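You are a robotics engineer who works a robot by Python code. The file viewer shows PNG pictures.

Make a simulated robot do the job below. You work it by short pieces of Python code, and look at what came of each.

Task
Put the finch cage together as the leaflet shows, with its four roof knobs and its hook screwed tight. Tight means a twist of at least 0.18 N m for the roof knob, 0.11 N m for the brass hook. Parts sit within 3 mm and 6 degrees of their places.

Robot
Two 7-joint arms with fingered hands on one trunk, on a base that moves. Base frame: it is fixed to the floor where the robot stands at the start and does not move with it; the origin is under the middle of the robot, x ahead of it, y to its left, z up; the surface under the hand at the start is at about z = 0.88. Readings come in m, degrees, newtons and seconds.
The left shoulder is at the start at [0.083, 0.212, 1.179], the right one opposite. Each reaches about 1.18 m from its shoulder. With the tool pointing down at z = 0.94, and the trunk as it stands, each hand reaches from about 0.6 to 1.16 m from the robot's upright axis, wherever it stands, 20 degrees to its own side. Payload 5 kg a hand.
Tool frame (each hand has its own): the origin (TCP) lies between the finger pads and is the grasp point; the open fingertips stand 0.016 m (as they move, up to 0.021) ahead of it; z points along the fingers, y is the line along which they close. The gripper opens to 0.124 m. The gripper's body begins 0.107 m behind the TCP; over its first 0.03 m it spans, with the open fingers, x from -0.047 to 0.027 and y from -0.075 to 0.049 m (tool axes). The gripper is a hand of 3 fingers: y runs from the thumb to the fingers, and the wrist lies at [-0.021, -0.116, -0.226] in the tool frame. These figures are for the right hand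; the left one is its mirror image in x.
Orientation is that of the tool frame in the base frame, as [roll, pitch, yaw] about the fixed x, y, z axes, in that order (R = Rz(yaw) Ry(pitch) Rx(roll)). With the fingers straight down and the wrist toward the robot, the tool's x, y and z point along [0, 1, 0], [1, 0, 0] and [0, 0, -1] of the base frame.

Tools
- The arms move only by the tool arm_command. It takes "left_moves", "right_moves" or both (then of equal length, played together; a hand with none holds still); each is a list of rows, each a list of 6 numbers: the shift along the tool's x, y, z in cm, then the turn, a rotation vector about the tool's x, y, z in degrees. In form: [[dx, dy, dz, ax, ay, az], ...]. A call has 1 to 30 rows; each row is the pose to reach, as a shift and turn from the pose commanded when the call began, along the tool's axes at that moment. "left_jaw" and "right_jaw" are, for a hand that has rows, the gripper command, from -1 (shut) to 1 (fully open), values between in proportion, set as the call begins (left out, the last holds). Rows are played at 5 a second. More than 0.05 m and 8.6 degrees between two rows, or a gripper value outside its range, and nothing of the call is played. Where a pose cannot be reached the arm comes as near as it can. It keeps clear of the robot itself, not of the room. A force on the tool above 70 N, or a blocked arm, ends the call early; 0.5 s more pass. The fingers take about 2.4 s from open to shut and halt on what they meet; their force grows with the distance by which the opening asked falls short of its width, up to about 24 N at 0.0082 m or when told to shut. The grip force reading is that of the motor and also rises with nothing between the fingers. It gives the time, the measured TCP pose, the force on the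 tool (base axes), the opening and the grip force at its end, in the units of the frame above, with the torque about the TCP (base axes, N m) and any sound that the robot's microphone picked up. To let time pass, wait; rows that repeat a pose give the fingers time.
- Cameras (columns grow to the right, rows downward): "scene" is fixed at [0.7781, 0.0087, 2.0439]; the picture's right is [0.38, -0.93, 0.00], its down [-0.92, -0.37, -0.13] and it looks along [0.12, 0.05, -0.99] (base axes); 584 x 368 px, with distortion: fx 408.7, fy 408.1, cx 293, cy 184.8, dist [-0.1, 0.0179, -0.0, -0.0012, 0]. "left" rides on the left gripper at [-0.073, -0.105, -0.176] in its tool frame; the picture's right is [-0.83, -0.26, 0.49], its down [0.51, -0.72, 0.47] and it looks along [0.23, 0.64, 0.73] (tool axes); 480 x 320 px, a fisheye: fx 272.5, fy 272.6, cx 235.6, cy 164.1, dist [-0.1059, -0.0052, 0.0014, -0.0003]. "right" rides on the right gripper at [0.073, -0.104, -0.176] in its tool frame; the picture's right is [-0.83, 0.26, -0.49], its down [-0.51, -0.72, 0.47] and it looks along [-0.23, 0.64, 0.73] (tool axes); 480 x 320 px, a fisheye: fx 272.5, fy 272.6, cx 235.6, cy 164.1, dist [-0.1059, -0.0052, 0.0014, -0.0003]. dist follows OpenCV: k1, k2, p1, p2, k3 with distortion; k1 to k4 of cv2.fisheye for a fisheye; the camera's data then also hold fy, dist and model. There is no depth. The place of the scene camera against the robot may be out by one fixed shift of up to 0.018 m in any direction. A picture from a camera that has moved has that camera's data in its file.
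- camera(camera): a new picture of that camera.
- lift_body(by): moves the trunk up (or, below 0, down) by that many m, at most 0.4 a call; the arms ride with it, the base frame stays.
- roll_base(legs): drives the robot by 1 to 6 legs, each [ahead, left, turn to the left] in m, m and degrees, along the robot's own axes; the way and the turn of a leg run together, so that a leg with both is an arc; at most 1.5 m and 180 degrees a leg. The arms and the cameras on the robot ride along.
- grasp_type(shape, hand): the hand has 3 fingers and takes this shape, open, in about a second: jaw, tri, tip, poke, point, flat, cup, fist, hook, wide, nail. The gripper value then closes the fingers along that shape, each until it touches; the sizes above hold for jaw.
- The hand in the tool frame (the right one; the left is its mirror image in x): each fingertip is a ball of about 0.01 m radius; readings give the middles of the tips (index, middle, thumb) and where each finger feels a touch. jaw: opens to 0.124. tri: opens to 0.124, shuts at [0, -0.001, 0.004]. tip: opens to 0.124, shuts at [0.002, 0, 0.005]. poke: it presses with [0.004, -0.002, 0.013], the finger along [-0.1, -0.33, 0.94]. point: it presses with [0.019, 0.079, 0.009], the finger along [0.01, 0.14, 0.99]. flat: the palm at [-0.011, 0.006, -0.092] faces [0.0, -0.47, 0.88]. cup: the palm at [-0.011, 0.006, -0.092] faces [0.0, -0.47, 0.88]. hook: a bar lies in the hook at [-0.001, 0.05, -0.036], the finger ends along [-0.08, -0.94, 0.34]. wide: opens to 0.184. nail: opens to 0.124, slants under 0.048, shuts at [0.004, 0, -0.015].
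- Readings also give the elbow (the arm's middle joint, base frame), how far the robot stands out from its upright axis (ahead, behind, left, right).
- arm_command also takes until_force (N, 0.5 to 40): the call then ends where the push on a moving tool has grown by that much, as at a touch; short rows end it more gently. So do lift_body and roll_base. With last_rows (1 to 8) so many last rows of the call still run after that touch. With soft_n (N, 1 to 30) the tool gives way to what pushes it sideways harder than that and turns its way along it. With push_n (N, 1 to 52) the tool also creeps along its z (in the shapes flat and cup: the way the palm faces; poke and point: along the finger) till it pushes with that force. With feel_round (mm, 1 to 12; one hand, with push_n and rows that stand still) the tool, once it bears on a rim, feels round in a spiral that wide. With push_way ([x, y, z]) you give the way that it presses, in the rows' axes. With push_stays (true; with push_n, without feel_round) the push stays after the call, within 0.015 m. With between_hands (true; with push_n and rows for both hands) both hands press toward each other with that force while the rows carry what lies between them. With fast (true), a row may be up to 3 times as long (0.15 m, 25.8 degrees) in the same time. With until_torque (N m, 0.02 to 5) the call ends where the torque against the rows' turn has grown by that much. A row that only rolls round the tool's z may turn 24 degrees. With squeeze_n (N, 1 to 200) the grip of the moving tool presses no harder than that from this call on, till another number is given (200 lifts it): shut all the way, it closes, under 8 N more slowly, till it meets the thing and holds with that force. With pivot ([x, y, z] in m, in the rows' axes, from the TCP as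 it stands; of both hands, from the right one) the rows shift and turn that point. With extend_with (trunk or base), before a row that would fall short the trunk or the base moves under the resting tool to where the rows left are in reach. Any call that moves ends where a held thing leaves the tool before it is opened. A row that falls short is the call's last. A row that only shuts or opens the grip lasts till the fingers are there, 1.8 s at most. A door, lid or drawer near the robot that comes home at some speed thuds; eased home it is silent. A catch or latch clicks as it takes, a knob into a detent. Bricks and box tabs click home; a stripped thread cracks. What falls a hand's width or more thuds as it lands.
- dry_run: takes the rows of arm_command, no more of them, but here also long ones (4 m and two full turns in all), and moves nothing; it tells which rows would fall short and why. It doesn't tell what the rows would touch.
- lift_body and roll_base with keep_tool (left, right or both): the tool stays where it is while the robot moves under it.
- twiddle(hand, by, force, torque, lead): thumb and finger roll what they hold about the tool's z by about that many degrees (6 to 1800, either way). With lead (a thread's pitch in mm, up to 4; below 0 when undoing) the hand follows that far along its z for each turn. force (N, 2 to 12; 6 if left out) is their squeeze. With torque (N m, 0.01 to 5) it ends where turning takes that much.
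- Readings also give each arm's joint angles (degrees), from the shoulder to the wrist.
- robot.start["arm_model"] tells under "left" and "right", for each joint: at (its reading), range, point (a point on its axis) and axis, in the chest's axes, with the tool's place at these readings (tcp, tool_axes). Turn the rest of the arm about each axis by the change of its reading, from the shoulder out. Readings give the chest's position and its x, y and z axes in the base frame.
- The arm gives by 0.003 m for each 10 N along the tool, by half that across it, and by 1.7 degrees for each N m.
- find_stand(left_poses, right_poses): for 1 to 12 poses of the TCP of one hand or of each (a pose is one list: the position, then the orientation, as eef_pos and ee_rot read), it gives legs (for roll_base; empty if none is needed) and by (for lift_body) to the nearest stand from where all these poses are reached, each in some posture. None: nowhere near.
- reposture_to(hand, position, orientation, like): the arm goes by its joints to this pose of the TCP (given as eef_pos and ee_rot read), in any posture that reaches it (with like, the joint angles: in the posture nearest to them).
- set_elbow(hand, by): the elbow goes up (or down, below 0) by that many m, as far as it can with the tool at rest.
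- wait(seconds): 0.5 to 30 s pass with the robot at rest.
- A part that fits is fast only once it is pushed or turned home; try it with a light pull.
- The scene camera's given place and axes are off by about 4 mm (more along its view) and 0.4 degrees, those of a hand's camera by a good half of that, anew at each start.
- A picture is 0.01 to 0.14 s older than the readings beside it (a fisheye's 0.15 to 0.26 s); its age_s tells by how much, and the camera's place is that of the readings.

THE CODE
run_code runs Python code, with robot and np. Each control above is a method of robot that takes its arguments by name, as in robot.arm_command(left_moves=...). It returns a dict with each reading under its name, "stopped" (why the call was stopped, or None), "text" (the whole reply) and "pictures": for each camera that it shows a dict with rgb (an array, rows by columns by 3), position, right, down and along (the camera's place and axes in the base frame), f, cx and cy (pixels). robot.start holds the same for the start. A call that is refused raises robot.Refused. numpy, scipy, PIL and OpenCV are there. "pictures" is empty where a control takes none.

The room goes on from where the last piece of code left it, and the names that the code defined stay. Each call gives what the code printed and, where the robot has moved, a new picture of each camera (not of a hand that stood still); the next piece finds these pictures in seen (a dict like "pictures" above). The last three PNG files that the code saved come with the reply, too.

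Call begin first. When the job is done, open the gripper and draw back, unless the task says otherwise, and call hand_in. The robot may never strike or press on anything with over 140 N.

Request:
begin()

```text
The code runs in /workdir/runs/start0.
time: 0.0
left_eef_pos: [0.6027, 0.3583, 1.1937]
left_ee_rot: [-180.0, 0.0, 90.0]
left_wrist_force: [-0.2, -0.5, -0.1]
left_ft_torque: [-0.03, 0.02, -0.02]
left_gripper_width: 0.1239
left_grip_force: 0.0
left_shape: jaw
left_fingertips: [[-0.0085, 0.0715, 0.004], [0.0157, 0.0707, 0.0047], [0.001, -0.0721, 0.0023]]
left_joint angles: [92.1, 59.5, -16.1, 123.6, 71.3, -113.4, 40.3]
left_elbow: [0.3203, 0.6187, 1.0864]
right_eef_pos: [0.6542, -0.102, 1.1539]
right_ee_rot: [-179.9, 0.0, 90.0]
right_wrist_force: [-0.5, 0.6, -0.5]
right_ft_torque: [-0.02, -0.03, 0.01]
right_gripper_width: 0.1238
right_grip_force: 0.1
right_shape: jaw
right_fingertips: [[0.009, 0.0707, 0.0044], [-0.0163, 0.0722, 0.0045], [-0.0009, -0.0718, 0.0019]]
right_joint angles: [109.4, 36.7, -47.1, 122.7, 60.6, -115.2, 64.6]
right_elbow: [0.4774, -0.4784, 1.1224]
trunk travel left (down, up): [-0.373, 0.19]
robot x, y, heading: [-0.0021, 0.0, 0.3]
stands out: [0.749, 0.279, 0.716, 0.57]
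chest position: [0.066, -0.0009, 1.1903]
chest axes: [[0.8542, 0.0, -0.5199], [0.0, 1.0, 0.0], [0.5199, 0.0, 0.8542]]
at 0 s; pictures: scene, right, left
```

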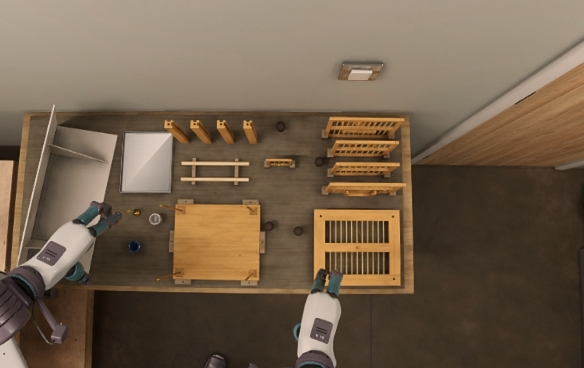

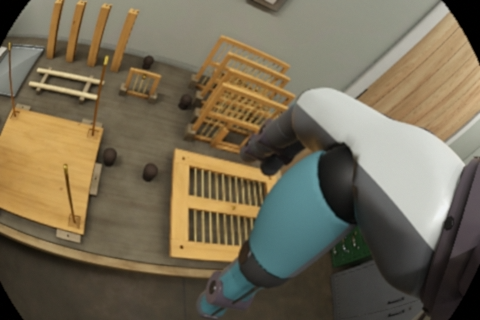

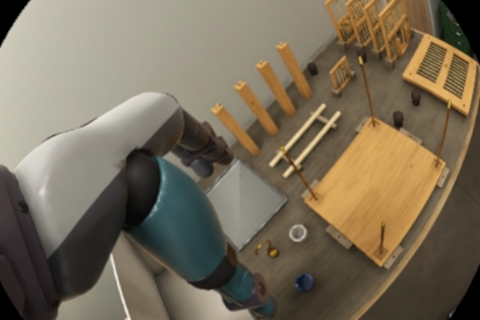

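```python
import cv2, os, json
from PIL import Image
print(robot.start.keys())
for k,v in robot.start.items():
    if k not in('pictures','text'): print(k, v)
for c,p in robot.start['pictures'].items():
    print(c,{k:v for k,v in p.items() if k!='rgb'})
def save(name,img,s=1,box=None):
    if box is not None:
        x0,y0,x1,y1=box; img=img[y0:y1,x0:x1]
    if s!=1: img=cv2.resize(img,None,fx=s,fy=s,interpolation=cv2.INTER_CUBIC)
    Image.fromarray(img).save(name)
P=robot.start['pictures']
save('a.png',P['scene']['rgb'],4,(0,90,430,310))
save('b.png',P['left']['rgb'],3)
save('c.png',P['right']['rgb'],3)
print(os.getcwd())
```

```text
dict_keys(['stopped', 'text', 'time', 'left_eef_pos', 'left_ee_rot', 'left_wrist_force', 'left_ft_torque', 'left_gripper_width', 'left_grip_force', 'left_shape', 'left_fingertips', 'left_joint angles', 'left_elbow', 'right_eef_pos', 'right_ee_rot', 'right_wrist_force', 'right_ft_torque', 'right_gripper_width', 'right_grip_force', 'right_shape', 'right_fingertips', 'right_joint angles', 'right_elbow', 'trunk travel left (down, up)', 'robot x, y, heading', 'stands out', 'chest position', 'chest axes', 'pictures', 'arm_model'])
stopped None
time 0.0
left_eef_pos [0.6027, 0.3583, 1.1937]
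left_ee_rot [-180.0, 0.0, 90.0]
left_wrist_force [-0.2, -0.5, -0.1]
left_ft_torque [-0.03, 0.02, -0.02]
left_gripper_width 0.1239
left_grip_force 0.0
left_shape jaw
left_fingertips [[-0.0085, 0.0715, 0.004], [0.0157, 0.0707, 0.0047], [0.001, -0.0721, 0.0023]]
left_joint angles [92.1, 59.5, -16.1, 123.6, 71.3, -113.4, 40.3]
left_elbow [0.3203, 0.6187, 1.0864]
right_eef_pos [0.6542, -0.102, 1.1539]
right_ee_rot [-179.9, 0.0, 90.0]
right_wrist_force [-0.5, 0.6, -0.5]
right_ft_torque [-0.02, -0.03, 0.01]
right_gripper_width 0.1238
right_grip_force 0.1
right_shape jaw
right_fingertips [[0.009, 0.0707, 0.0044], [-0.0163, 0.0722, 0.0045], [-0.0009, -0.0718, 0.0019]]
right_joint angles [109.4, 36.7, -47.1, 122.7, 60.6, -115.2, 64.6]
right_elbow [0.4774, -0.4784, 1.1224]
trunk travel left (down, up) [-0.373, 0.19]
robot x, y, heading [-0.0021, 0.0, 0.3]
stands out [0.749, 0.279, 0.716, 0.57]
chest position [0.066, -0.0009, 1.1903]
chest axes [[0.8542, 0.0, -0.5199], [0.0, 1.0, 0.0], [0.5199, 0.0, 0.8542]]
arm_model {'left': {'at': [92.13, 59.47, -16.13, 123.57, 71.29, -113.43, 40.35], 'range': [[-66.0, 170.0], [-23.0, 147.0], [-147.0, 147.0], [2.0, 144.0], [-164.0, 164.0], [-115.0, 115.0], [-172.0, 172.0]], 'point': [[0.02, 0.1279, 0.0], [0.02, 0.2117, 0.0], [0.0929, 0.3353, 0.0027], [0.2702, 0.6187, 0.0438], [0.2737, 0.5578, 0.1762], [0.2403, 0.3794, 0.4155], [0.2914, 0.3795, 0.3952]], 'axis': [[0.0, -1.0, 0.0], [-0.0371, 0.0, 0.9993], [-0.5077, -0.8613, -0.0189], [0.8372, -0.488, -0.2469], [0.1111, 0.5939, -0.7968], [-0.2387, -0.7624, -0.6015], [-0.9294, -0.0002, 0.3692]], 'slides': [False, False, False, False, False, False, False], 'tcp': [0.4565, 0.3581, 0.2831], 'tool_axes': [[-0.0004, 1.0, -0.0003], [0.8541, 0.0004, 0.52], [0.52, -0.0001, -0.8541]]}, 'right': {'at': [109.39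, 36.75, -47.12, 122.74, 60.59, -115.17, 64.6], 'range': [[-66.0, 170.0], [-23.0, 147.0], [-147.0, 147.0], [2.0, 144.0], [-164.0, 164.0], [-115.0, 115.0], [-172.0, 172.0]], 'point': [[0.02, -0.128, 0.0], [0.02, -0.2117, 0.0], [0.1285, -0.2976, 0.0382], [0.3883, -0.4769, 0.1556], [0.3793, -0.368, 0.2522], [0.3039, -0.1226, 0.4078], [0.355, -0.1226, 0.3875]], 'axis': [[0.0, -1.0, 0.0], [0.3321, 0.0, -0.9433], [0.7558, -0.5983, 0.2661], [-0.6274, -0.5453, 0.5559], [-0.251, 0.8174, 0.5185], [0.334, -0.4296, 0.839], [0.929, -0.0002, -0.37]], 'slides': [False, False, False, False, False, False, False], 'tcp': [0.52, -0.1012, 0.2753], 'tool_axes': [[0.0005, 1.0, 0.0006], [0.8546, -0.0007, 0.5193], [0.5193, 0.0003, -0.8546]]}}
scene {'position': array([0.7781, 0.0087, 2.0439]), 'right': array([ 0.3776, -0.926 ,  0.    ]), 'down': array([-0.9185, -0.3746, -0.1264]), 'along': array([ 0.1171,  0.0477, -0.992 ]), 'f': 408.7, 'cx': 293.0, 'cy': 184.8, 'fy': 408.1, 'dist': array([-0.1   ,  0.0179, -0.    , -0.0012,  0.    ]), 'model': 'radial', 'age_s': 0.056}
right {'position': array([ 0.5481, -0.0277,  1.3304]), 'right': array([ 0.2616, -0.8298,  0.493 ]), 'down': array([-0.7224, -0.5071, -0.4701]), 'along': array([ 0.6401, -0.2331, -0.732 ]), 'f': 272.5, 'cx': 235.6, 'cy': 164.1, 'fy': 272.6, 'dist': array([-0.1059, -0.0052,  0.0014, -0.0003]), 'model': 'fisheye', 'age_s': 0.21}
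left {'position': array([0.4976, 0.2851, 1.3689]), 'right': array([-0.2617, -0.8298, -0.493 ]), 'down': array([-0.722 ,  0.5072, -0.4706]), 'along': array([ 0.6405,  0.2328, -0.7318]), 'f': 272.5, 'cx': 235.6, 'cy': 164.1, 'fy': 272.6, 'dist': array([-0.1059, -0.0052,  0.0014, -0.0003]), 'model': 'fisheye', 'age_s': 0.246}
/workdir/runs/start0
at 0 s; pictures: a.png, b.png, c.png
```

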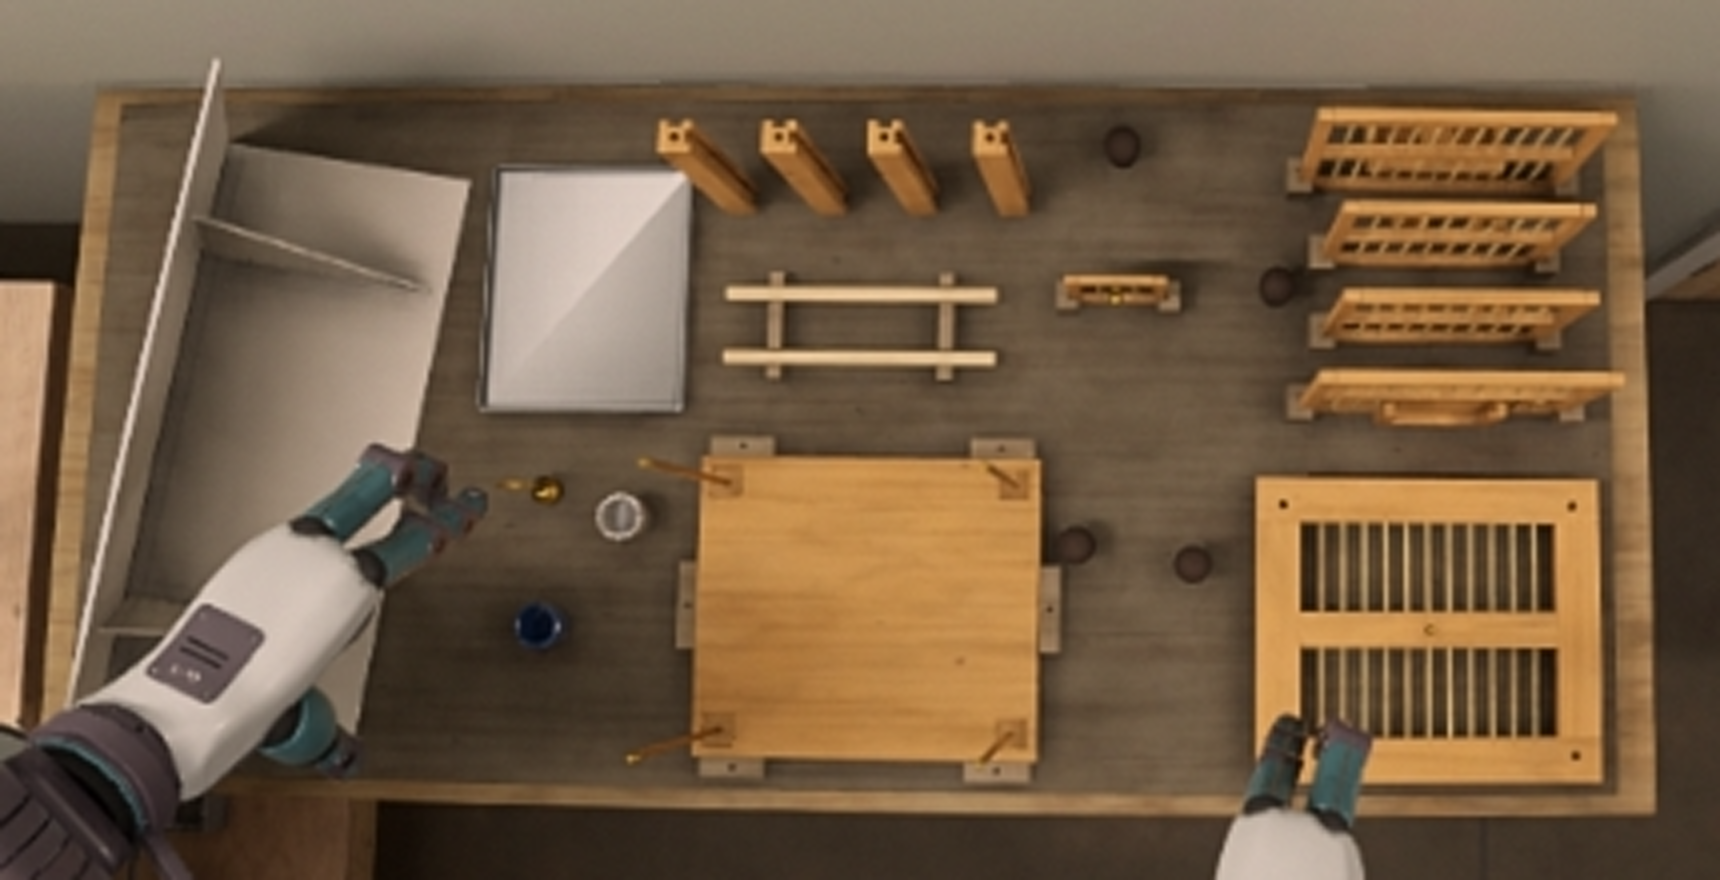

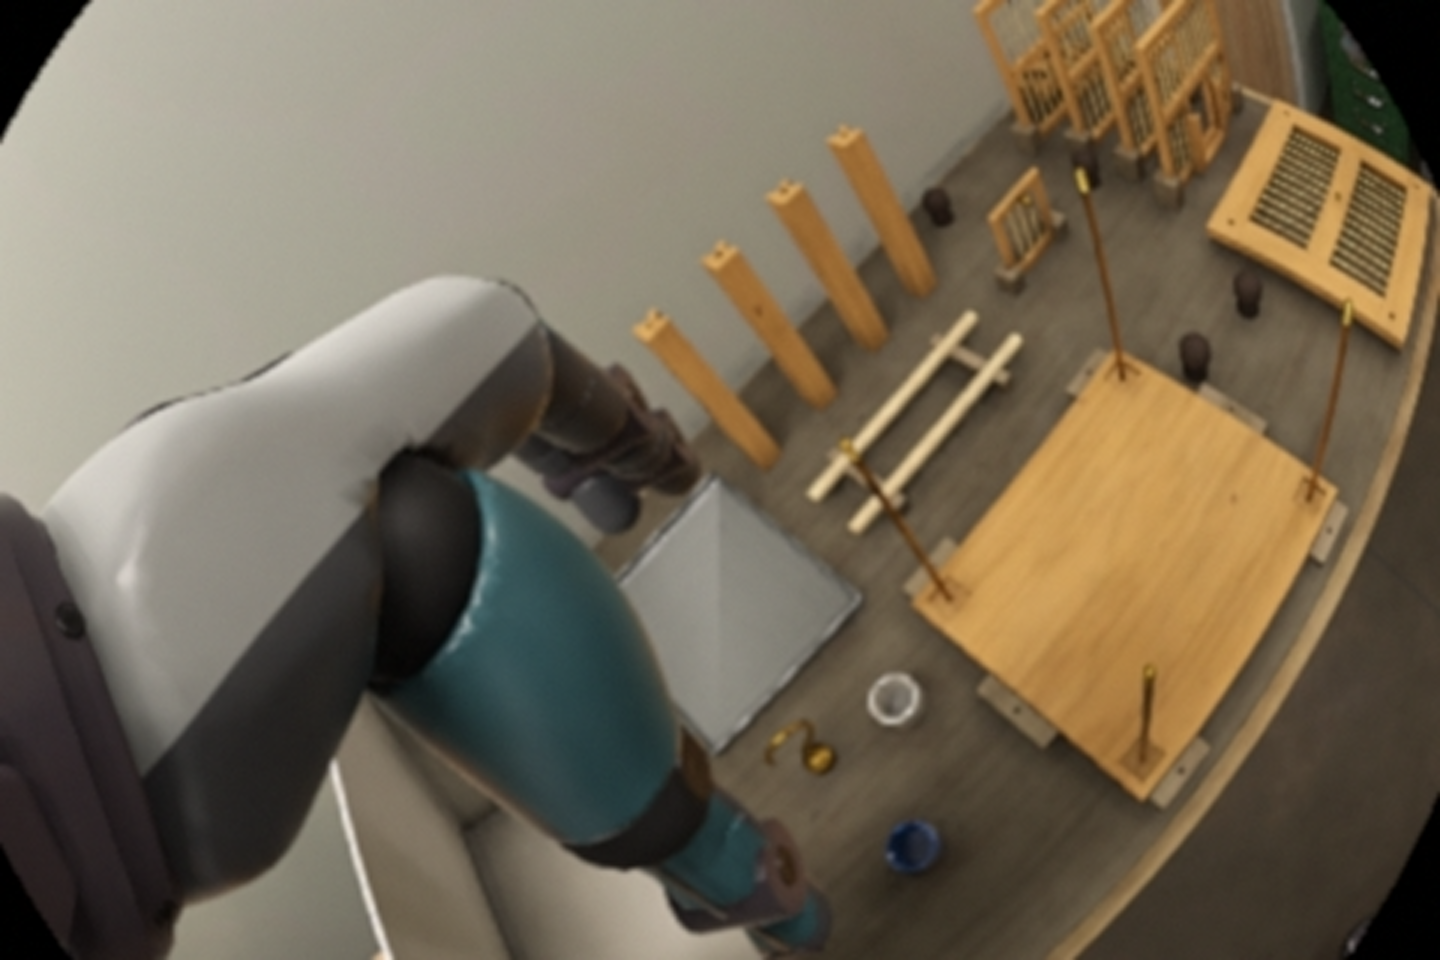

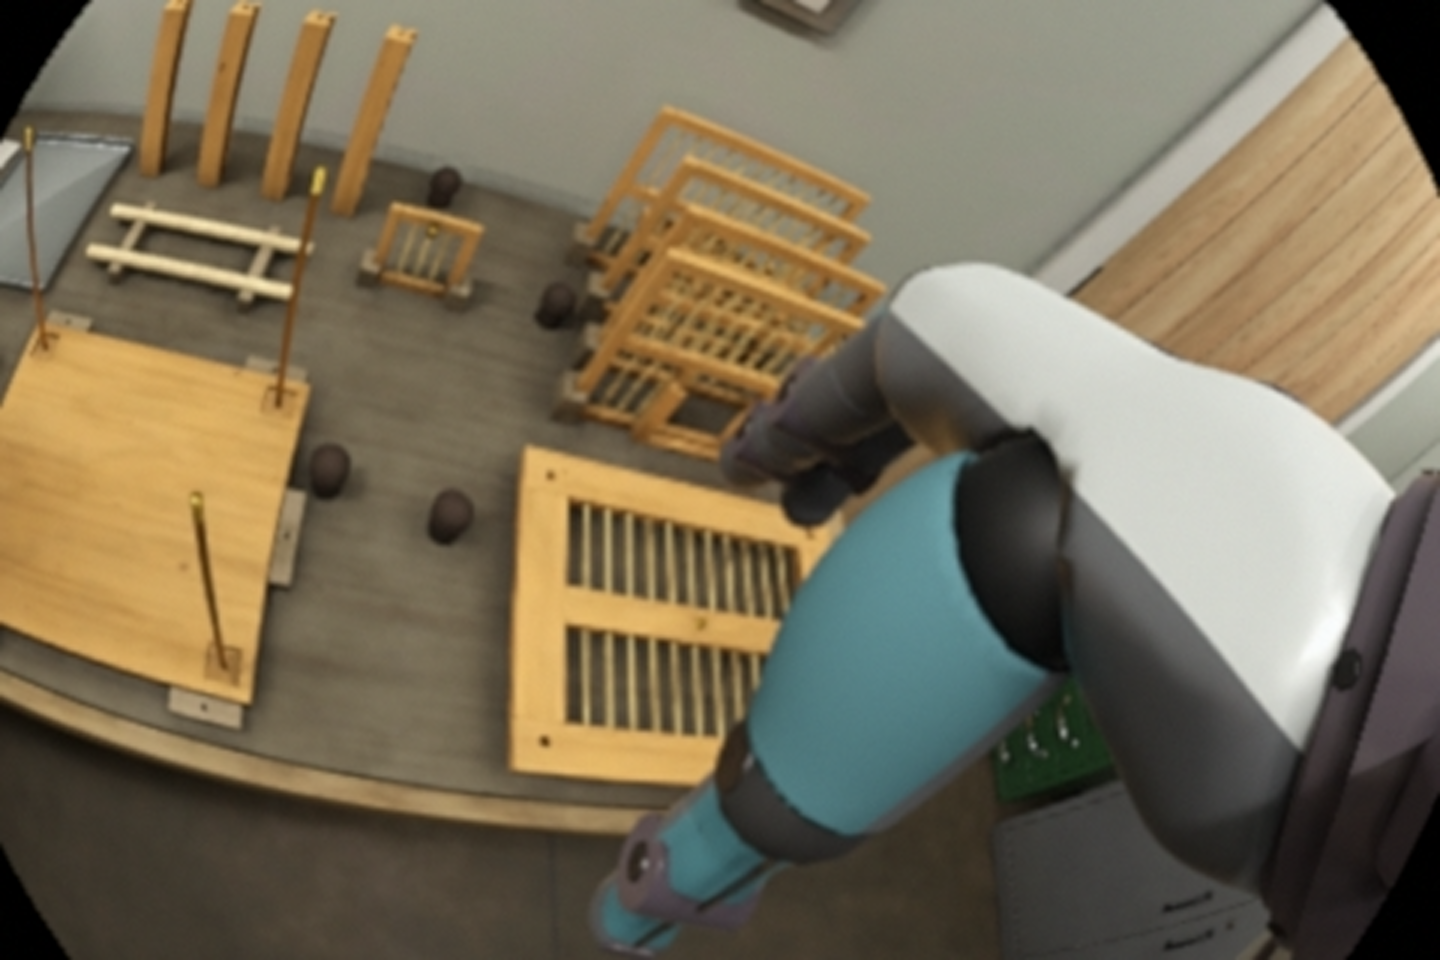

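```python
import time
from scipy.spatial.transform import Rotation as Rot, Slerp
np.set_printoptions(precision=4,suppress=True,linewidth=150)
def camR(p): 
    R=np.array([p['right'],p['down'],p['along']],float).T
    U,_,Vt=np.linalg.svd(R); return U@Vt
def camK(p): return np.array([[p['f'],0,p['cx']],[0,p['fy'],p['cy']],[0,0,1.]])
def proj(p,X):
    X=np.asarray(X,float); sh=X.shape[:-1]; X=X.reshape(-1,3)
    Y=(X-p['position'])@camR(p); d=p['dist']
    if p['model']=='fisheye':
        r=np.hypot(Y[:,0],Y[:,1])+1e-12; th=np.arctan2(r,Y[:,2])
        td=th*(1+d[0]*th**2+d[1]*th**4+d[2]*th**6+d[3]*th**8)
        x=Y[:,0]/r*td; y=Y[:,1]/r*td
    else:
        a=Y[:,0]/Y[:,2]; b=Y[:,1]/Y[:,2]; r2=a*a+b*b; k=1+d[0]*r2+d[1]*r2**2+d[4]*r2**3
        x=a*k+2*d[2]*a*b+d[3]*(r2+2*a*a); y=b*k+d[2]*(r2+2*b*b)+2*d[3]*a*b
    return np.stack([x*p['f']+p['cx'],y*p['fy']+p['cy']],-1).reshape(sh+(2,))
def ray(p,uv):
    uv=np.asarray(uv,float); d=p['dist']
    x=(uv[0]-p['cx'])/p['f']; y=(uv[1]-p['cy'])/p['fy']
    if p['model']=='fisheye':
        td=np.hypot(x,y)+1e-12; th=td
        for i in range(30):
            g=th*(1+d[0]*th**2+d[1]*th**4+d[2]*th**6+d[3]*th**8)-td
            th-=g/(1+3*d[0]*th**2+5*d[1]*th**4+7*d[2]*th**6+9*d[3]*th**8)
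        v=np.array([x/td*np.sin(th),y/td*np.sin(th),np.cos(th)])
    else:
        q=cv2.undistortPointsIter(uv.reshape(1,1,2),camK(p),np.array(d),None,None,(3,50,1e-10)).ravel()
        v=np.array([q[0],q[1],1]); v/=np.linalg.norm(v)
    return camR(p)@v
def onz(p,uv,z):
    r=ray(p,uv); return p['position']+r*(z-p['position'][2])/r[2]
def tri(obs):
    A=np.zeros((3,3)); b=np.zeros(3)
    for p,uv in obs:
        r=ray(p,uv); M=np.eye(3)-np.outer(r,r); A+=M; b+=M@p['position']
    X=np.linalg.solve(A,b)
    return X,[np.round(proj(p,X)-uv,1).tolist() for p,uv in obs]
S0=P['scene'];L0=P['left'];R0=P['right']
def s4(x,y): return np.array([(x+.5)/4-.5,(y+.5)/4-.5+90])
def h3(x,y): return np.array([(x+.5)/3-.5,(y+.5)/3-.5])
pts={'base BR':[(S0,s4(1041,460)),(L0,h3(1124,350)),(R0,h3(310,383))],
'base FR':[(S0,s4(1037,761)),(L0,h3(1338,487)),(R0,h3(251,700))],
'base BL':[(S0,s4(701,457)),(L0,h3(913,600))],
'base FL':[(S0,s4(693,757)),(L0,h3(1143,797))],
'rod BR top':[(S0,s4(990,467)),(L0,h3(1081,173)),(R0,h3(320,170))],
'rod FR top':[(S0,s4(983,763)),(L0,h3(1349,302)),(R0,h3(196,495))],
'rod BL top':[(S0,s4(641,462)),(L0,h3(845,443)),(R0,h3(28,130))],
'rod FL top':[(S0,s4(630,759)),(L0,h3(1149,667))],
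'post4 top':[(S0,s4(990,136)),(L0,h3(846,136)),(R0,h3(401,36))],
'post2 top':[(S0,s4(778,136)),(L0,h3(721,254)),(R0,h3(243,8))],
'roof hole BL':[(S0,s4(1283,504)),(L0,h3(1231,222)),(R0,h3(551,475))],
'roof mid':[(S0,s4(1429,630)),(L0,h3(1338,197)),(R0,h3(701,624))],
'panel front TL':[(S0,s4(1318,374)),(L0,h3(1140,45)),(R0,h3(668,252))],
'door TL':[(S0,s4(1063,279)),(L0,h3(990,216)),(R0,h3(393,206))],
}
for k,o in pts.items(): print(k,*tri(o))
for k,uv in dict(tBL=(98,93),tBR=(1635,100),tFR=(1655,812),tFL=(380,803),standBR=(470,183),standB=(232,145)).items(): print(k,onz(S0,s4(*uv),0.88))
```

```text
base BR [0.8209 0.1143 0.9073] [[3.8, 3.4], [-4.7, -0.7], [-2.5, -0.4]]
base FR [0.631  0.0402 0.9094] [[3.0, 2.4], [-1.9, -0.2], [-3.5, -2.2]]
base BL [0.7339 0.3364 0.9188] [[2.8, 2.5], [-5.5, 0.5]]
base FL [0.5458 0.2605 0.9339] [[0.9, 2.1], [-3.2, -0.7]]
rod BR top [0.8005 0.1252 1.0911] [[3.3, 2.5], [-4.1, -0.1], [-2.3, -0.7]]
rod FR top [0.641  0.0637 1.0925] [[2.8, 2.7], [-3.1, -0.2], [-3.5, -2.2]]
rod BL top [0.7274 0.3152 1.0903] [[4.6, 1.8], [-6.4, 2.0], [-0.9, -0.7]]
rod FL top [0.5666 0.2521 1.1101] [[1.3, 2.7], [-6.1, -1.0]]
post4 top [0.9914 0.2053 1.0597] [[4.9, 2.7], [-4.1, 1.0], [-1.8, -1.1]]
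post2 top [0.943  0.3283 1.0611] [[4.9, 2.2], [-4.7, 1.7], [-0.7, -0.8]]
roof hole BL [ 0.8558 -0.0509  0.9149] [[3.2, 3.1], [-2.1, -0.4], [-3.2, -1.9]]
roof mid [ 0.8114 -0.1745  0.9204] [[2.8, 3.5], [-1.5, -0.9], [-3.9, -2.3]]
panel front TL [ 0.9256 -0.0368  1.059 ] [[4.1, 4.2], [-3.2, 0.0], [-2.9, -2.4]]
door TL [0.9388 0.1406 0.9677] [[4.6, 2.7], [-3.0, 1.0], [-2.4, -2.1]]
tBL [0.8102 0.9143 0.88  ]
tBR [ 1.2398 -0.1734  0.88  ]
tFR [ 0.7594 -0.3661  0.88  ]
tFL [0.4192 0.4744 0.88  ]
standBR [0.8555 0.6046 0.88  ]
standB [0.8133 0.7923 0.88  ]
at 0 s; pictures: none, as the robot has not moved
```

```python
save('a.png',S0['rgb'],3)
st=dict(robot.start)
def upd(r):
    global st
    st.update({k:v for k,v in r.items() if k not in('pictures',)}); return r
def RR(rpy): return Rot.from_euler('xyz',rpy,degrees=True).as_matrix()
def EU(R): return Rot.from_matrix(R).as_euler('xyz',degrees=True)
def pose(h): return np.array(st[h+'_eef_pos'],float),RR(st[h+'_ee_rot'])
CAM={}
for h in('left','right'):
    p,R=pose(h); CAM[h]=(R.T@(P[h]['position']-p),R.T@camR(P[h])); print(h,CAM[h])
for z in (1.1,1.15,1.2):
    print(z,onz(S0,s4(215,62),z),onz(S0,s4(70,700),z))
print(onz(S0,s4(232,145),.885),onz(S0,s4(130,600),.885),onz(S0,s4(355,735),.885))
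print(onz(S0,s4(0,283),.88),onz(S0,s4(58,283),.88),onz(S0,s4(20,720),.88))
print([m for m in dir(robot) if not m.startswith('_')])
```

```text
left (array([-0.0732, -0.1051, -0.1752]), array([[-0.8298,  0.5072,  0.2328],
       [-0.2617, -0.722 ,  0.6405],
       [ 0.493 ,  0.4706,  0.7318]]))
right (array([ 0.0743, -0.1064, -0.1763]), array([[-0.8298, -0.5071, -0.2331],
       [ 0.2608, -0.7216,  0.6414],
       [-0.4935,  0.4714,  0.7309]]))
1.1 [0.85   0.6794 1.1   ] [0.4639 0.5894 1.1   ]
1.15 [0.8462 0.6439 1.15  ] [0.4806 0.5586 1.15  ]
1.2 [0.8424 0.6084 1.2   ] [0.4972 0.5279 1.2   ]
[0.8132 0.7889 0.885 ] [0.4767 0.7098 0.885 ] [0.4571 0.5095 0.885 ]
[0.648  0.9195 0.88  ] [0.6659 0.8746 0.88  ] [0.3615 0.7551 0.88  ]
['Refused', 'start']
at 0 s; pictures: a.png
```

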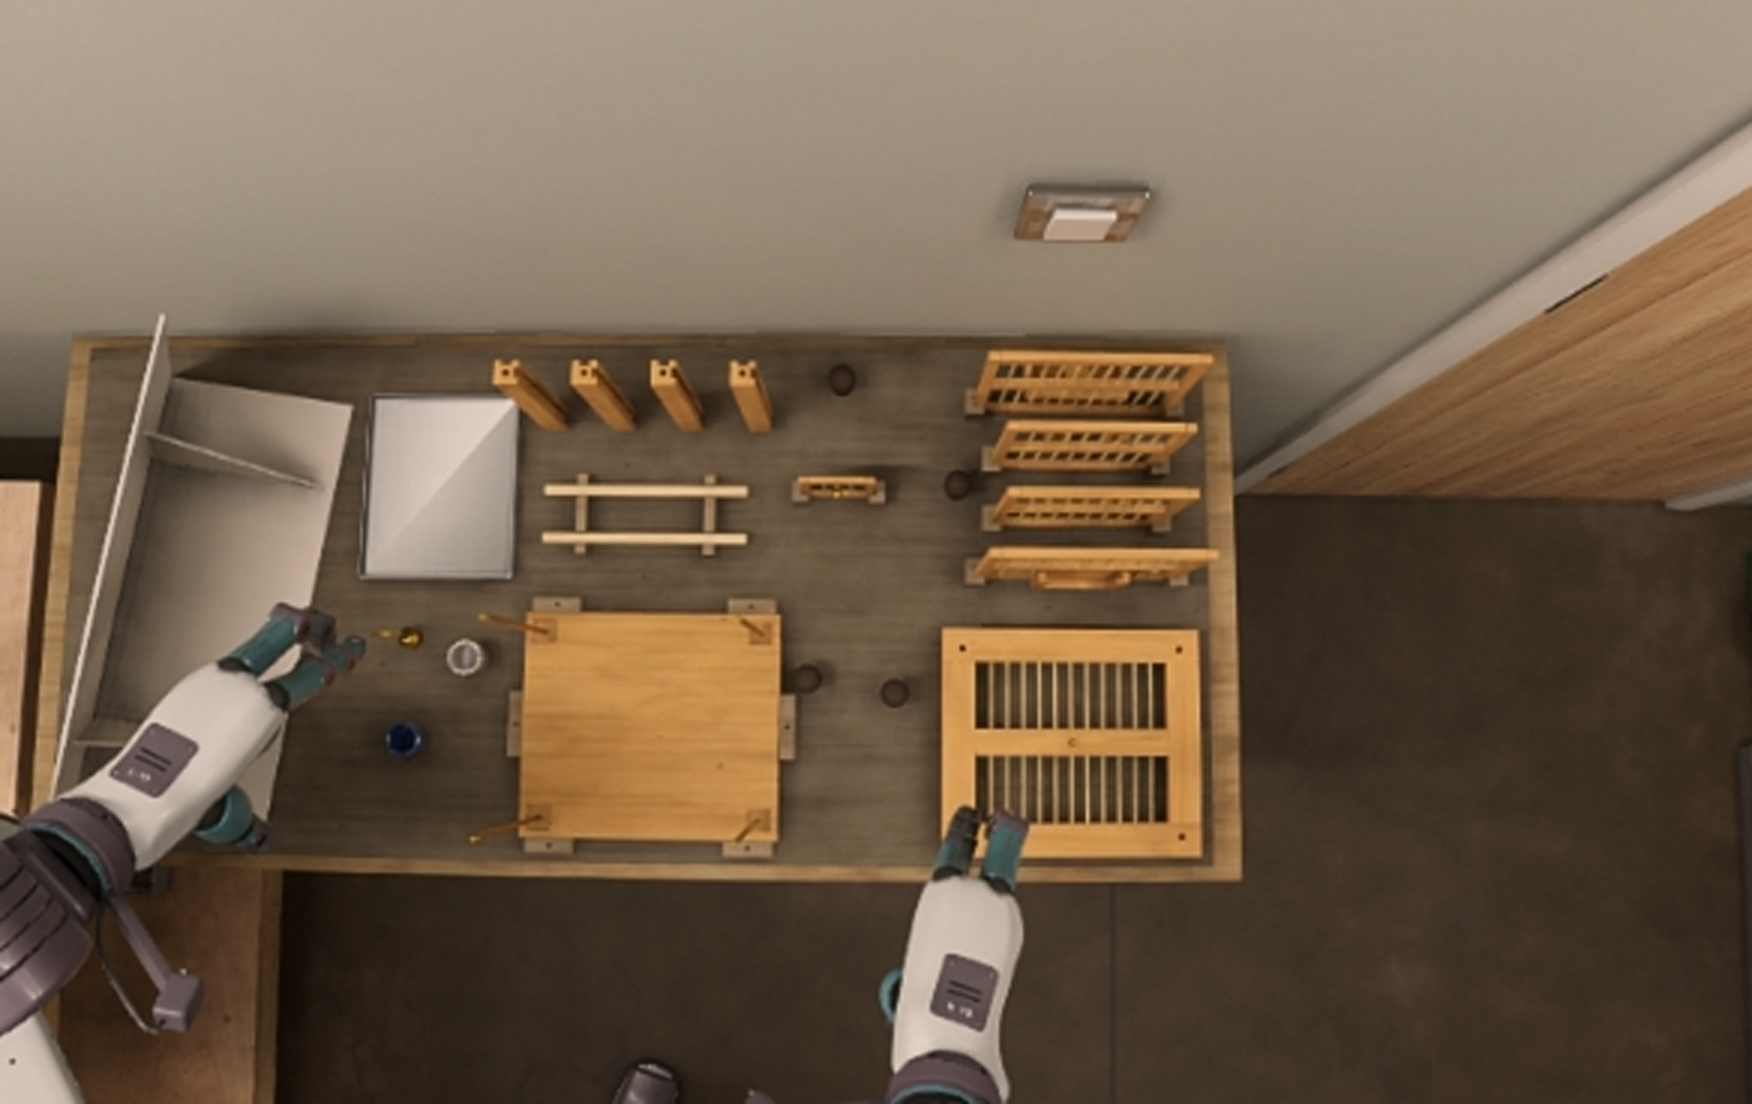

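```python
from scipy.optimize import least_squares, minimize
AM=robot.start['arm_model']
def chest(): 
    A=np.array(st['chest axes'],float).T; U,_,Vt=np.linalg.svd(A)
    return np.array(st['chest position'],float),U@Vt
def rodr(a,t):
    K=np.array([[0,-a[2],a[1]],[a[2],0,-a[0]],[-a[1],a[0],0]]); return np.eye(3)+np.sin(t)*K+(1-np.cos(t))*K@K
def fk(h,q,ch=None,full=False):
    m=AM[h]; cp,cR=ch if ch is not None else chest()
    R=cR.copy(); t=cp.copy(); pts=[]
    for i in range(7):
        a=np.array(m['axis'][i]); a=a/np.linalg.norm(a); p=np.array(m['point'][i])
        pts.append(R@p+t)
        Ri=rodr(a,np.radians(q[i]-m['at'][i]))
        t=t+R@(p-Ri@p); R=R@Ri
    Rt=R@np.array(m['tool_axes']).T; pt=R@np.array(m['tcp'])+t
    return (pt,Rt,np.array(pts)) if full else (pt,Rt)
for h in('left','right'):
    p,R,pts=fk(h,st[h+'_joint angles'],full=True); print(p,EU(R),pts, pose(h)[0])
    print('tool-frame joints',(pts-p)@R)
def ik(h,p,R,q0=None,ch=None,margin=2):
    q0=np.array(st[h+'_joint angles'] if q0 is None else q0,float); rg=np.array(AM[h]['range'])
    lo,hi=rg[:,0]+margin,rg[:,1]-margin; q0=np.clip(q0,lo+.01,hi-.01)
    def f(q):
        pp,RRr=fk(h,q,ch); return np.r_[(pp-p)*1000,np.degrees(Rot.from_matrix(RRr@R.T).as_rotvec())*3,(q-q0)*0.01]
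    s=least_squares(f,q0,bounds=(lo,hi)); e=f(s.x)
    return s.x,np.linalg.norm(e[:3]),np.linalg.norm(e[3:6])/3
def rows_for(p0,R0,way,ds=0.03,da=7.0):
    rows=[];pa,Ra=p0,R0
    for pb,Rb in way:
        pb=np.array(pb,float); rv=Rot.from_matrix(Ra.T@Rb).as_rotvec()
        n=max(1,int(np.ceil(max(np.linalg.norm(pb-pa)/ds,np.degrees(np.linalg.norm(rv))/da)-1e-9)))
        for i in range(1,n+1):
            p=pa+(pb-pa)*i/n; R=Ra@Rot.from_rotvec(rv*i/n).as_matrix(); rows.append((p,R))
        pa,Ra=pb,Rb
    return rows
def rel(p0,R0,rows): return [list(map(float,np.r_[R0.T@(p-p0)*100,np.degrees(Rot.from_matrix(R0.T@R).as_rotvec())])) for p,R in rows]
def dry(h,way,**k):
    p0,R0=pose(h); r=robot.dry_run(**{h+'_moves':rel(p0,R0,[(np.array(a,float),b) for a,b in way])}); return r['text']
p0,R0=pose('left')
print(dry('left',[(p0+[0,0,.15],R0),(p0+[0,0.3,.15],R0)]))
for z in(1.0,1.05,1.1,1.15):
    a=onz(S0,s4(215,62),z);b=onz(S0,s4(70,700),z); print(z,proj(L0,np.linspace(a,b,6))*3)
```

```text
[0.603  0.3573 1.1948] [179.9647  -0.0261  89.981 ] [[0.0831 0.127  1.1799]
 [0.0831 0.2108 1.1799]
 [0.1467 0.3344 1.1443]
 [0.3193 0.6179 1.0872]
 [0.3912 0.557  1.1985]
 [0.487  0.3786 1.4202]
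 [0.5202 0.3787 1.3763]] [0.6027 0.3583 1.1937]
tool-frame joints [[-0.2305 -0.5198  0.0145]
 [-0.1467 -0.5198  0.0145]
 [-0.023  -0.4563  0.0502]
 [ 0.2605 -0.2838  0.1075]
 [ 0.1997 -0.2119 -0.0038]
 [ 0.0213 -0.1158 -0.2255]
 [ 0.0214 -0.0827 -0.1816]]
[ 0.6534 -0.1018  1.1553] [-179.9378   -0.0306   89.9618] [[ 0.0831 -0.1289  1.1799]
 [ 0.0831 -0.2126  1.1799]
 [ 0.1957 -0.2984  1.1561]
 [ 0.4788 -0.4775  1.1214]
 [ 0.5213 -0.3686  1.2086]
 [ 0.5378 -0.1233  1.3809]
 [ 0.5708 -0.1233  1.337 ]] [ 0.6542 -0.102   1.1539]
tool-frame joints [[-0.0274 -0.5703 -0.024 ]
 [-0.1111 -0.5703 -0.024 ]
 [-0.1969 -0.4576 -0.0004]
 [-0.3758 -0.1743  0.0339]
 [-0.2668 -0.1319 -0.0533]
 [-0.0214 -0.1159 -0.2255]
 [-0.0214 -0.0827 -0.1816]]
every row is in reach
left fingertips at the last pose, as now bent (base frame): [[0.674, 0.649, 1.34], [0.674, 0.674, 1.339], [0.531, 0.658, 1.342]]
1.0 [[ 350.1172  671.2765]
 [ 369.543   753.854 ]
 [ 396.5059  847.7934]
 [ 432.8363  950.9018]
 [ 479.5824 1057.911 ]
 [ 536.0127 1160.5799]]
1.05 [[ 328.8977  635.5808]
 [ 345.3718  718.5849]
 [ 369.5079  814.9519]
 [ 403.7595  923.1459]
 [ 450.012  1037.9349]
 [ 508.2011 1149.9113]]
1.1 [[ 305.1076  593.3381]
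 [ 317.7218  675.916 ]
 [ 337.8415  774.1275]
 [ 368.6595  887.5373]
 [ 413.2653 1011.4032]
 [ 472.8112 1135.1213]]
1.15 [[ 278.6221  543.0904]
 [ 286.2391  623.8632]
 [ 300.7061  722.6815]
 [ 325.9917  840.8477]
 [ 366.8396  974.9952]
 [ 426.5791 1113.6728]]
at 0 s; pictures: scene
```

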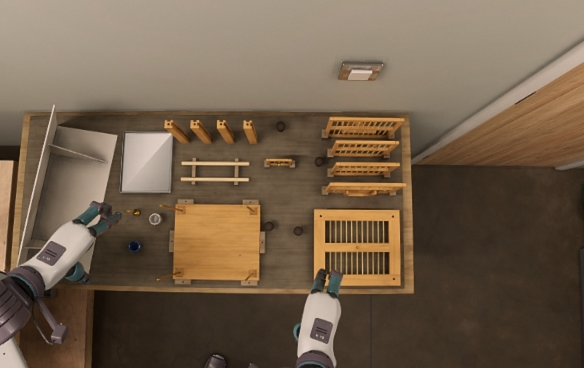

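```python
LOG=[]
def brief(r,h):
    return f"t={r['time']} stop={r['stopped']} {h} p={r[h+'_eef_pos']} r={r[h+'_ee_rot']} F={r[h+'_wrist_force']} T={r[h+'_ft_torque']} w={r[h+'_gripper_width']} g={r[h+'_grip_force']}"
KNOWN=set(robot.start.keys())
def extra(r):
    out=[]
    for line in r['text'].split('\n'):
        k=line.split(':')[0]
        if k not in KNOWN and line.strip(): out.append(line)
    return ' | '.join(out)
def cmd(h,rows,jaw=None,quiet=False,**k):
    a={h+'_moves':rows}
    if jaw is not None: a[h+'_jaw']=float(jaw)
    r=upd(robot.arm_command(**a,**k)); LOG.append(r['text'])
    if not quiet or r['stopped']: print(brief(r,h),extra(r))
    return r
def path(h,way,jaw=None,ds=0.03,da=7.0,hold=0,quiet=False,**k):
    p0,R0=pose(h); rows=rows_for(p0,R0,way,ds,da); rows+= [rows[-1]]*hold
    while rows:
        chunk,rows=rows[:30],rows[30:]
        r=cmd(h,rel(p0,R0,chunk),jaw,quiet=quiet or bool(rows),**k)
        if r['stopped']: break
        p0,R0=pose(h)
    return r
def go(h,p=None,R=None,**k):
    p0,R0=pose(h); return path(h,[(p0 if p is None else p,R0 if R is None else R)],**k)
def by(h,d,**k): return go(h,pose(h)[0]+np.array(d,float),**k)
PICS=[]
def snap(c):
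    r=robot.camera(camera=c); p=dict(r['pictures'][c]); p['cam']=c
    if c!='scene': p['tp'],p['tR']=pose(c); p['q']=list(st[c+'_joint angles'])
    p['id']=len(PICS); PICS.append(p); return p
def Rz(a): return Rot.from_euler('z',a,degrees=True).as_matrix()
def Rx(a): return Rot.from_euler('x',a,degrees=True).as_matrix()
def Ry(a): return Rot.from_euler('y',a,degrees=True).as_matrix()
RD=RR([180,0,90])
r=by('left',[0,0,0.1])
r=go('left',[0.5,0.7,1.32],Rz(25)@RD@Rx(15))
print(r['text'])
```

```text
t=1.4 stop=None left p=[0.6036, 0.3583, 1.2948] r=[-179.9, 0.0, 90.0] F=[0.3, 0.0, 0.1] T=[-0.01, 0.01, -0.01] w=0.1239 g=0.0 left joints allow a turn about the tool's z of: [130.0, -50.0]
t=4.5 stop=None left p=[0.5082, 0.6748, 1.3158] r=[-166.5, 0.6, 113.2] F=[0.6, 0.3, -0.8] T=[-0.02, -0.02, -0.01] w=0.1239 g=0.0 left hand out of reach, approached as far as the arm can: row 12 (row 12: joint 1, 6 at its end (1 is at the shoulder); short by 0.026 m and 2.0 degrees) | left joints allow a turn about the tool's z of: [60.0, 0.0]
time: 4.5
left_eef_pos: [0.5082, 0.6748, 1.3158]
left_ee_rot: [-166.5, 0.6, 113.2]
left_wrist_force: [0.6, 0.3, -0.8]
left_ft_torque: [-0.02, -0.02, -0.01]
left_gripper_width: 0.1239
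left_grip_force: 0.0
left_shape: jaw
left_fingertips: [[-0.0085, 0.0715, 0.004], [0.0157, 0.0707, 0.0047], [0.001, -0.0721, 0.0023]]
left_joint angles: [165.9, 84.5, -88.1, 90.6, 83.2, -115.2, 24.4]
left_elbow: [0.1408, 0.6851, 1.2407]
left hand out of reach, approached as far as the arm can: row 12 (row 12: joint 1, 6 at its end (1 is at the shoulder); short by 0.026 m and 2.0 degrees)
right_eef_pos: [0.6524, -0.1008, 1.1532]
right_ee_rot: [-179.8, 0.0, 89.9]
right_wrist_force: [0.6, 0.0, 0.2]
right_ft_torque: [0.03, 0.0, 0.02]
right_gripper_width: 0.1237
right_grip_force: 0.1
right_shape: jaw
right_fingertips: [[0.009, 0.0707, 0.0044], [-0.0163, 0.0722, 0.0045], [-0.0009, -0.0718, 0.0019]]
right_joint angles: [109.1, 36.9, -47.4, 122.8, 60.5, -114.8, 64.7]
right_elbow: [0.4737, -0.4767, 1.1197]
left joints allow a turn about the tool's z of: [60.0, 0.0]
trunk travel left (down, up): [-0.373, 0.19]
robot x, y, heading: [-0.002, 0.0, 0.3]
stands out: [0.749, 0.278, 0.78, 0.571]
chest position: [0.0657, 0.0006, 1.1924]
chest axes: [[0.8555, 0.0001, -0.5178], [0.0001, 1.0, 0.0003], [0.5178, -0.0003, 0.8555]]
at 5 s; pictures: scene, left
```

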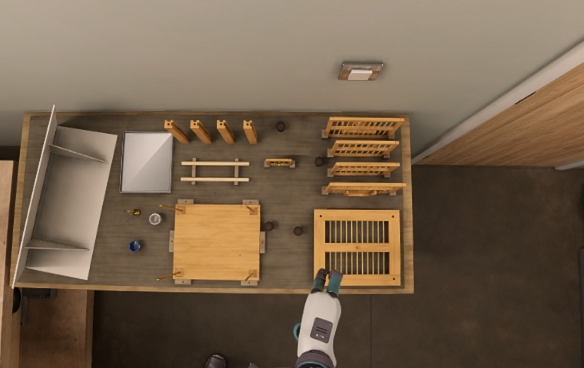

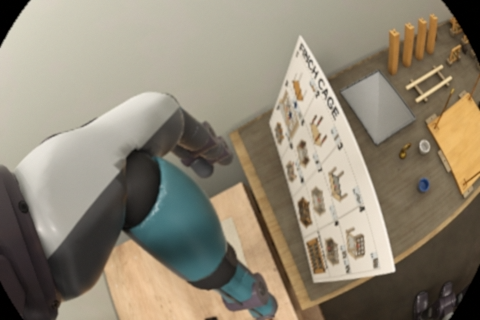

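```python
L1=snap('left'); S1=snap('scene')
save('a.png',L1['rgb'],4,(220,20,420,300)); save('b.png',S1['rgb'],4,(0,90,200,368))
```

```text
at 5 s; pictures: a.png, b.png
```

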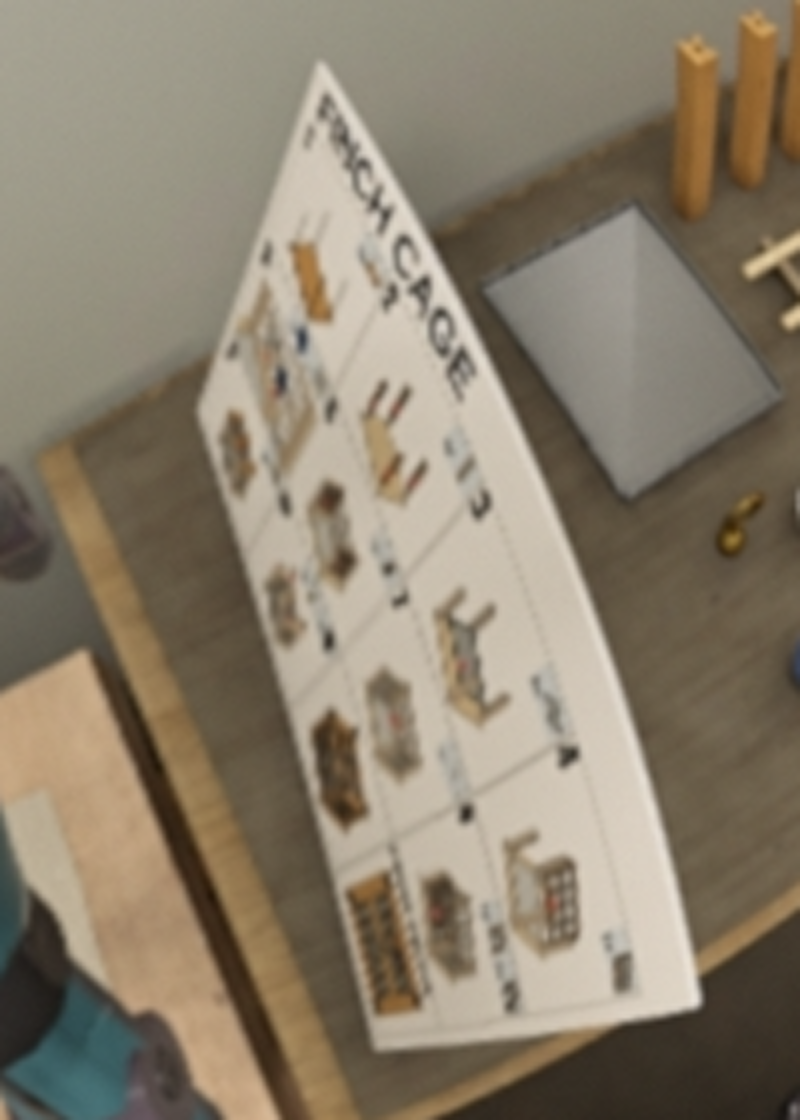

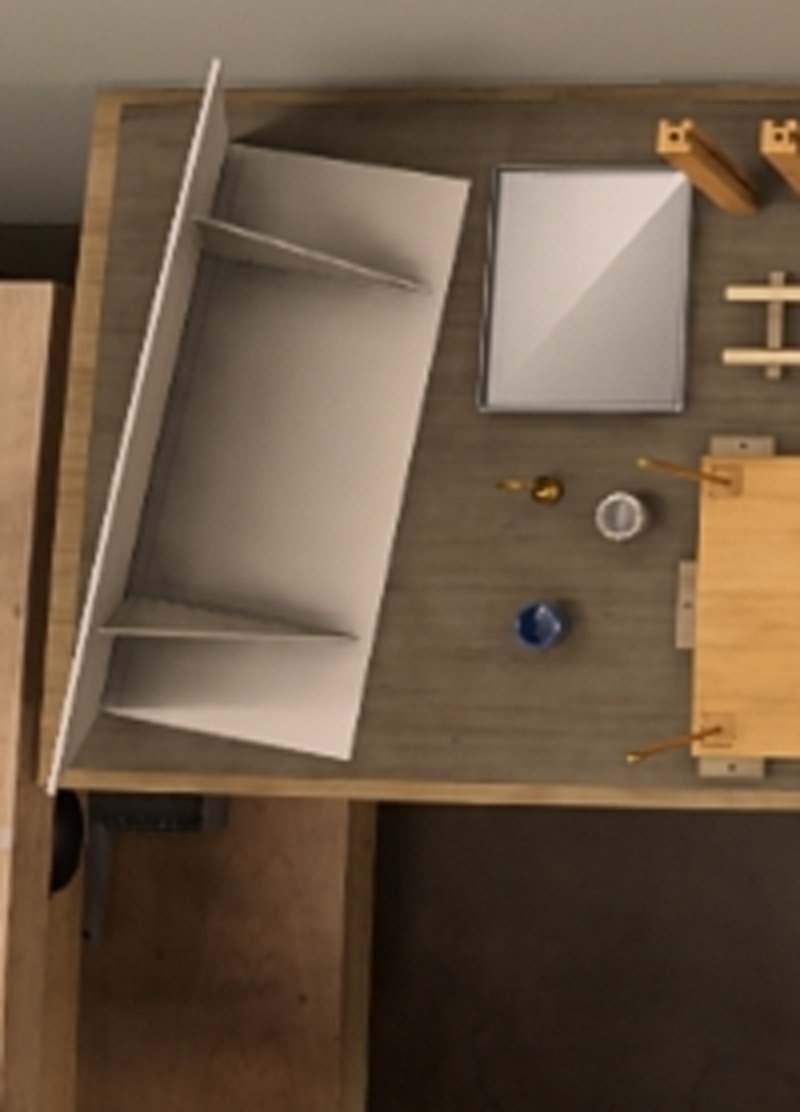

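```python
def cz(x,y,s,box): return np.array([(x+.5)/s-.5+box[0],(y+.5)/s-.5+box[1]])
bl=(220,20)
TL,e1=tri([(S1,s4(216,60)),(L1,cz(321,62,4,bl))]); TRr,e2=tri([(S1,s4(50,797)),(L1,cz(702,1006,4,bl))])
print(TL,e1,TRr,e2)
for z in(0.885,0.9):
    BL=onz(L1,cz(197,408,4,bl),z); BR=onz(L1,cz(375,1051,4,bl),z); print(BL,BR,np.linalg.norm(BL-BR),np.linalg.norm(TL-TRr),np.linalg.norm(TL-BL),np.linalg.norm(TRr-BR))
BL=onz(L1,cz(197,408,4,bl),.885); BR=onz(L1,cz(375,1051,4,bl),.885)
ex=(TRr-TL+BR-BL); ex/=np.linalg.norm(ex); ey=(BL-TL+BR-TRr); ey-=ex*(ey@ex); ey/=np.linalg.norm(ey); nL=np.cross(ey,ex); CL=(TL+TRr+BL+BR)/4
print(ex,ey,nL,CL)
save('a.png',L1['rgb'],3)
```

```text
[0.8406 0.618  1.1705] [[3.1, 3.8], [-5.0, -2.9]] [0.4389 0.5255 1.1843] [[-0.1, 0.6], [-0.3, -0.9]]
[0.8225 0.7646 0.885 ] [0.3999 0.6722 0.885 ] 0.43252379612701786 0.4123862796485133 0.3214728226311101 0.33561143159655377
[0.8143 0.7604 0.9   ] [0.4019 0.6701 0.9   ] 0.4221631175228893 0.4123862796485133 0.30680740261036876 0.3211407617035134
[-0.9756 -0.2189  0.0163] [-0.1138  0.4407 -0.8904] [-0.1877  0.8706  0.4549] [0.6255 0.6451 1.0312]
at 5 s; pictures: a.png
```

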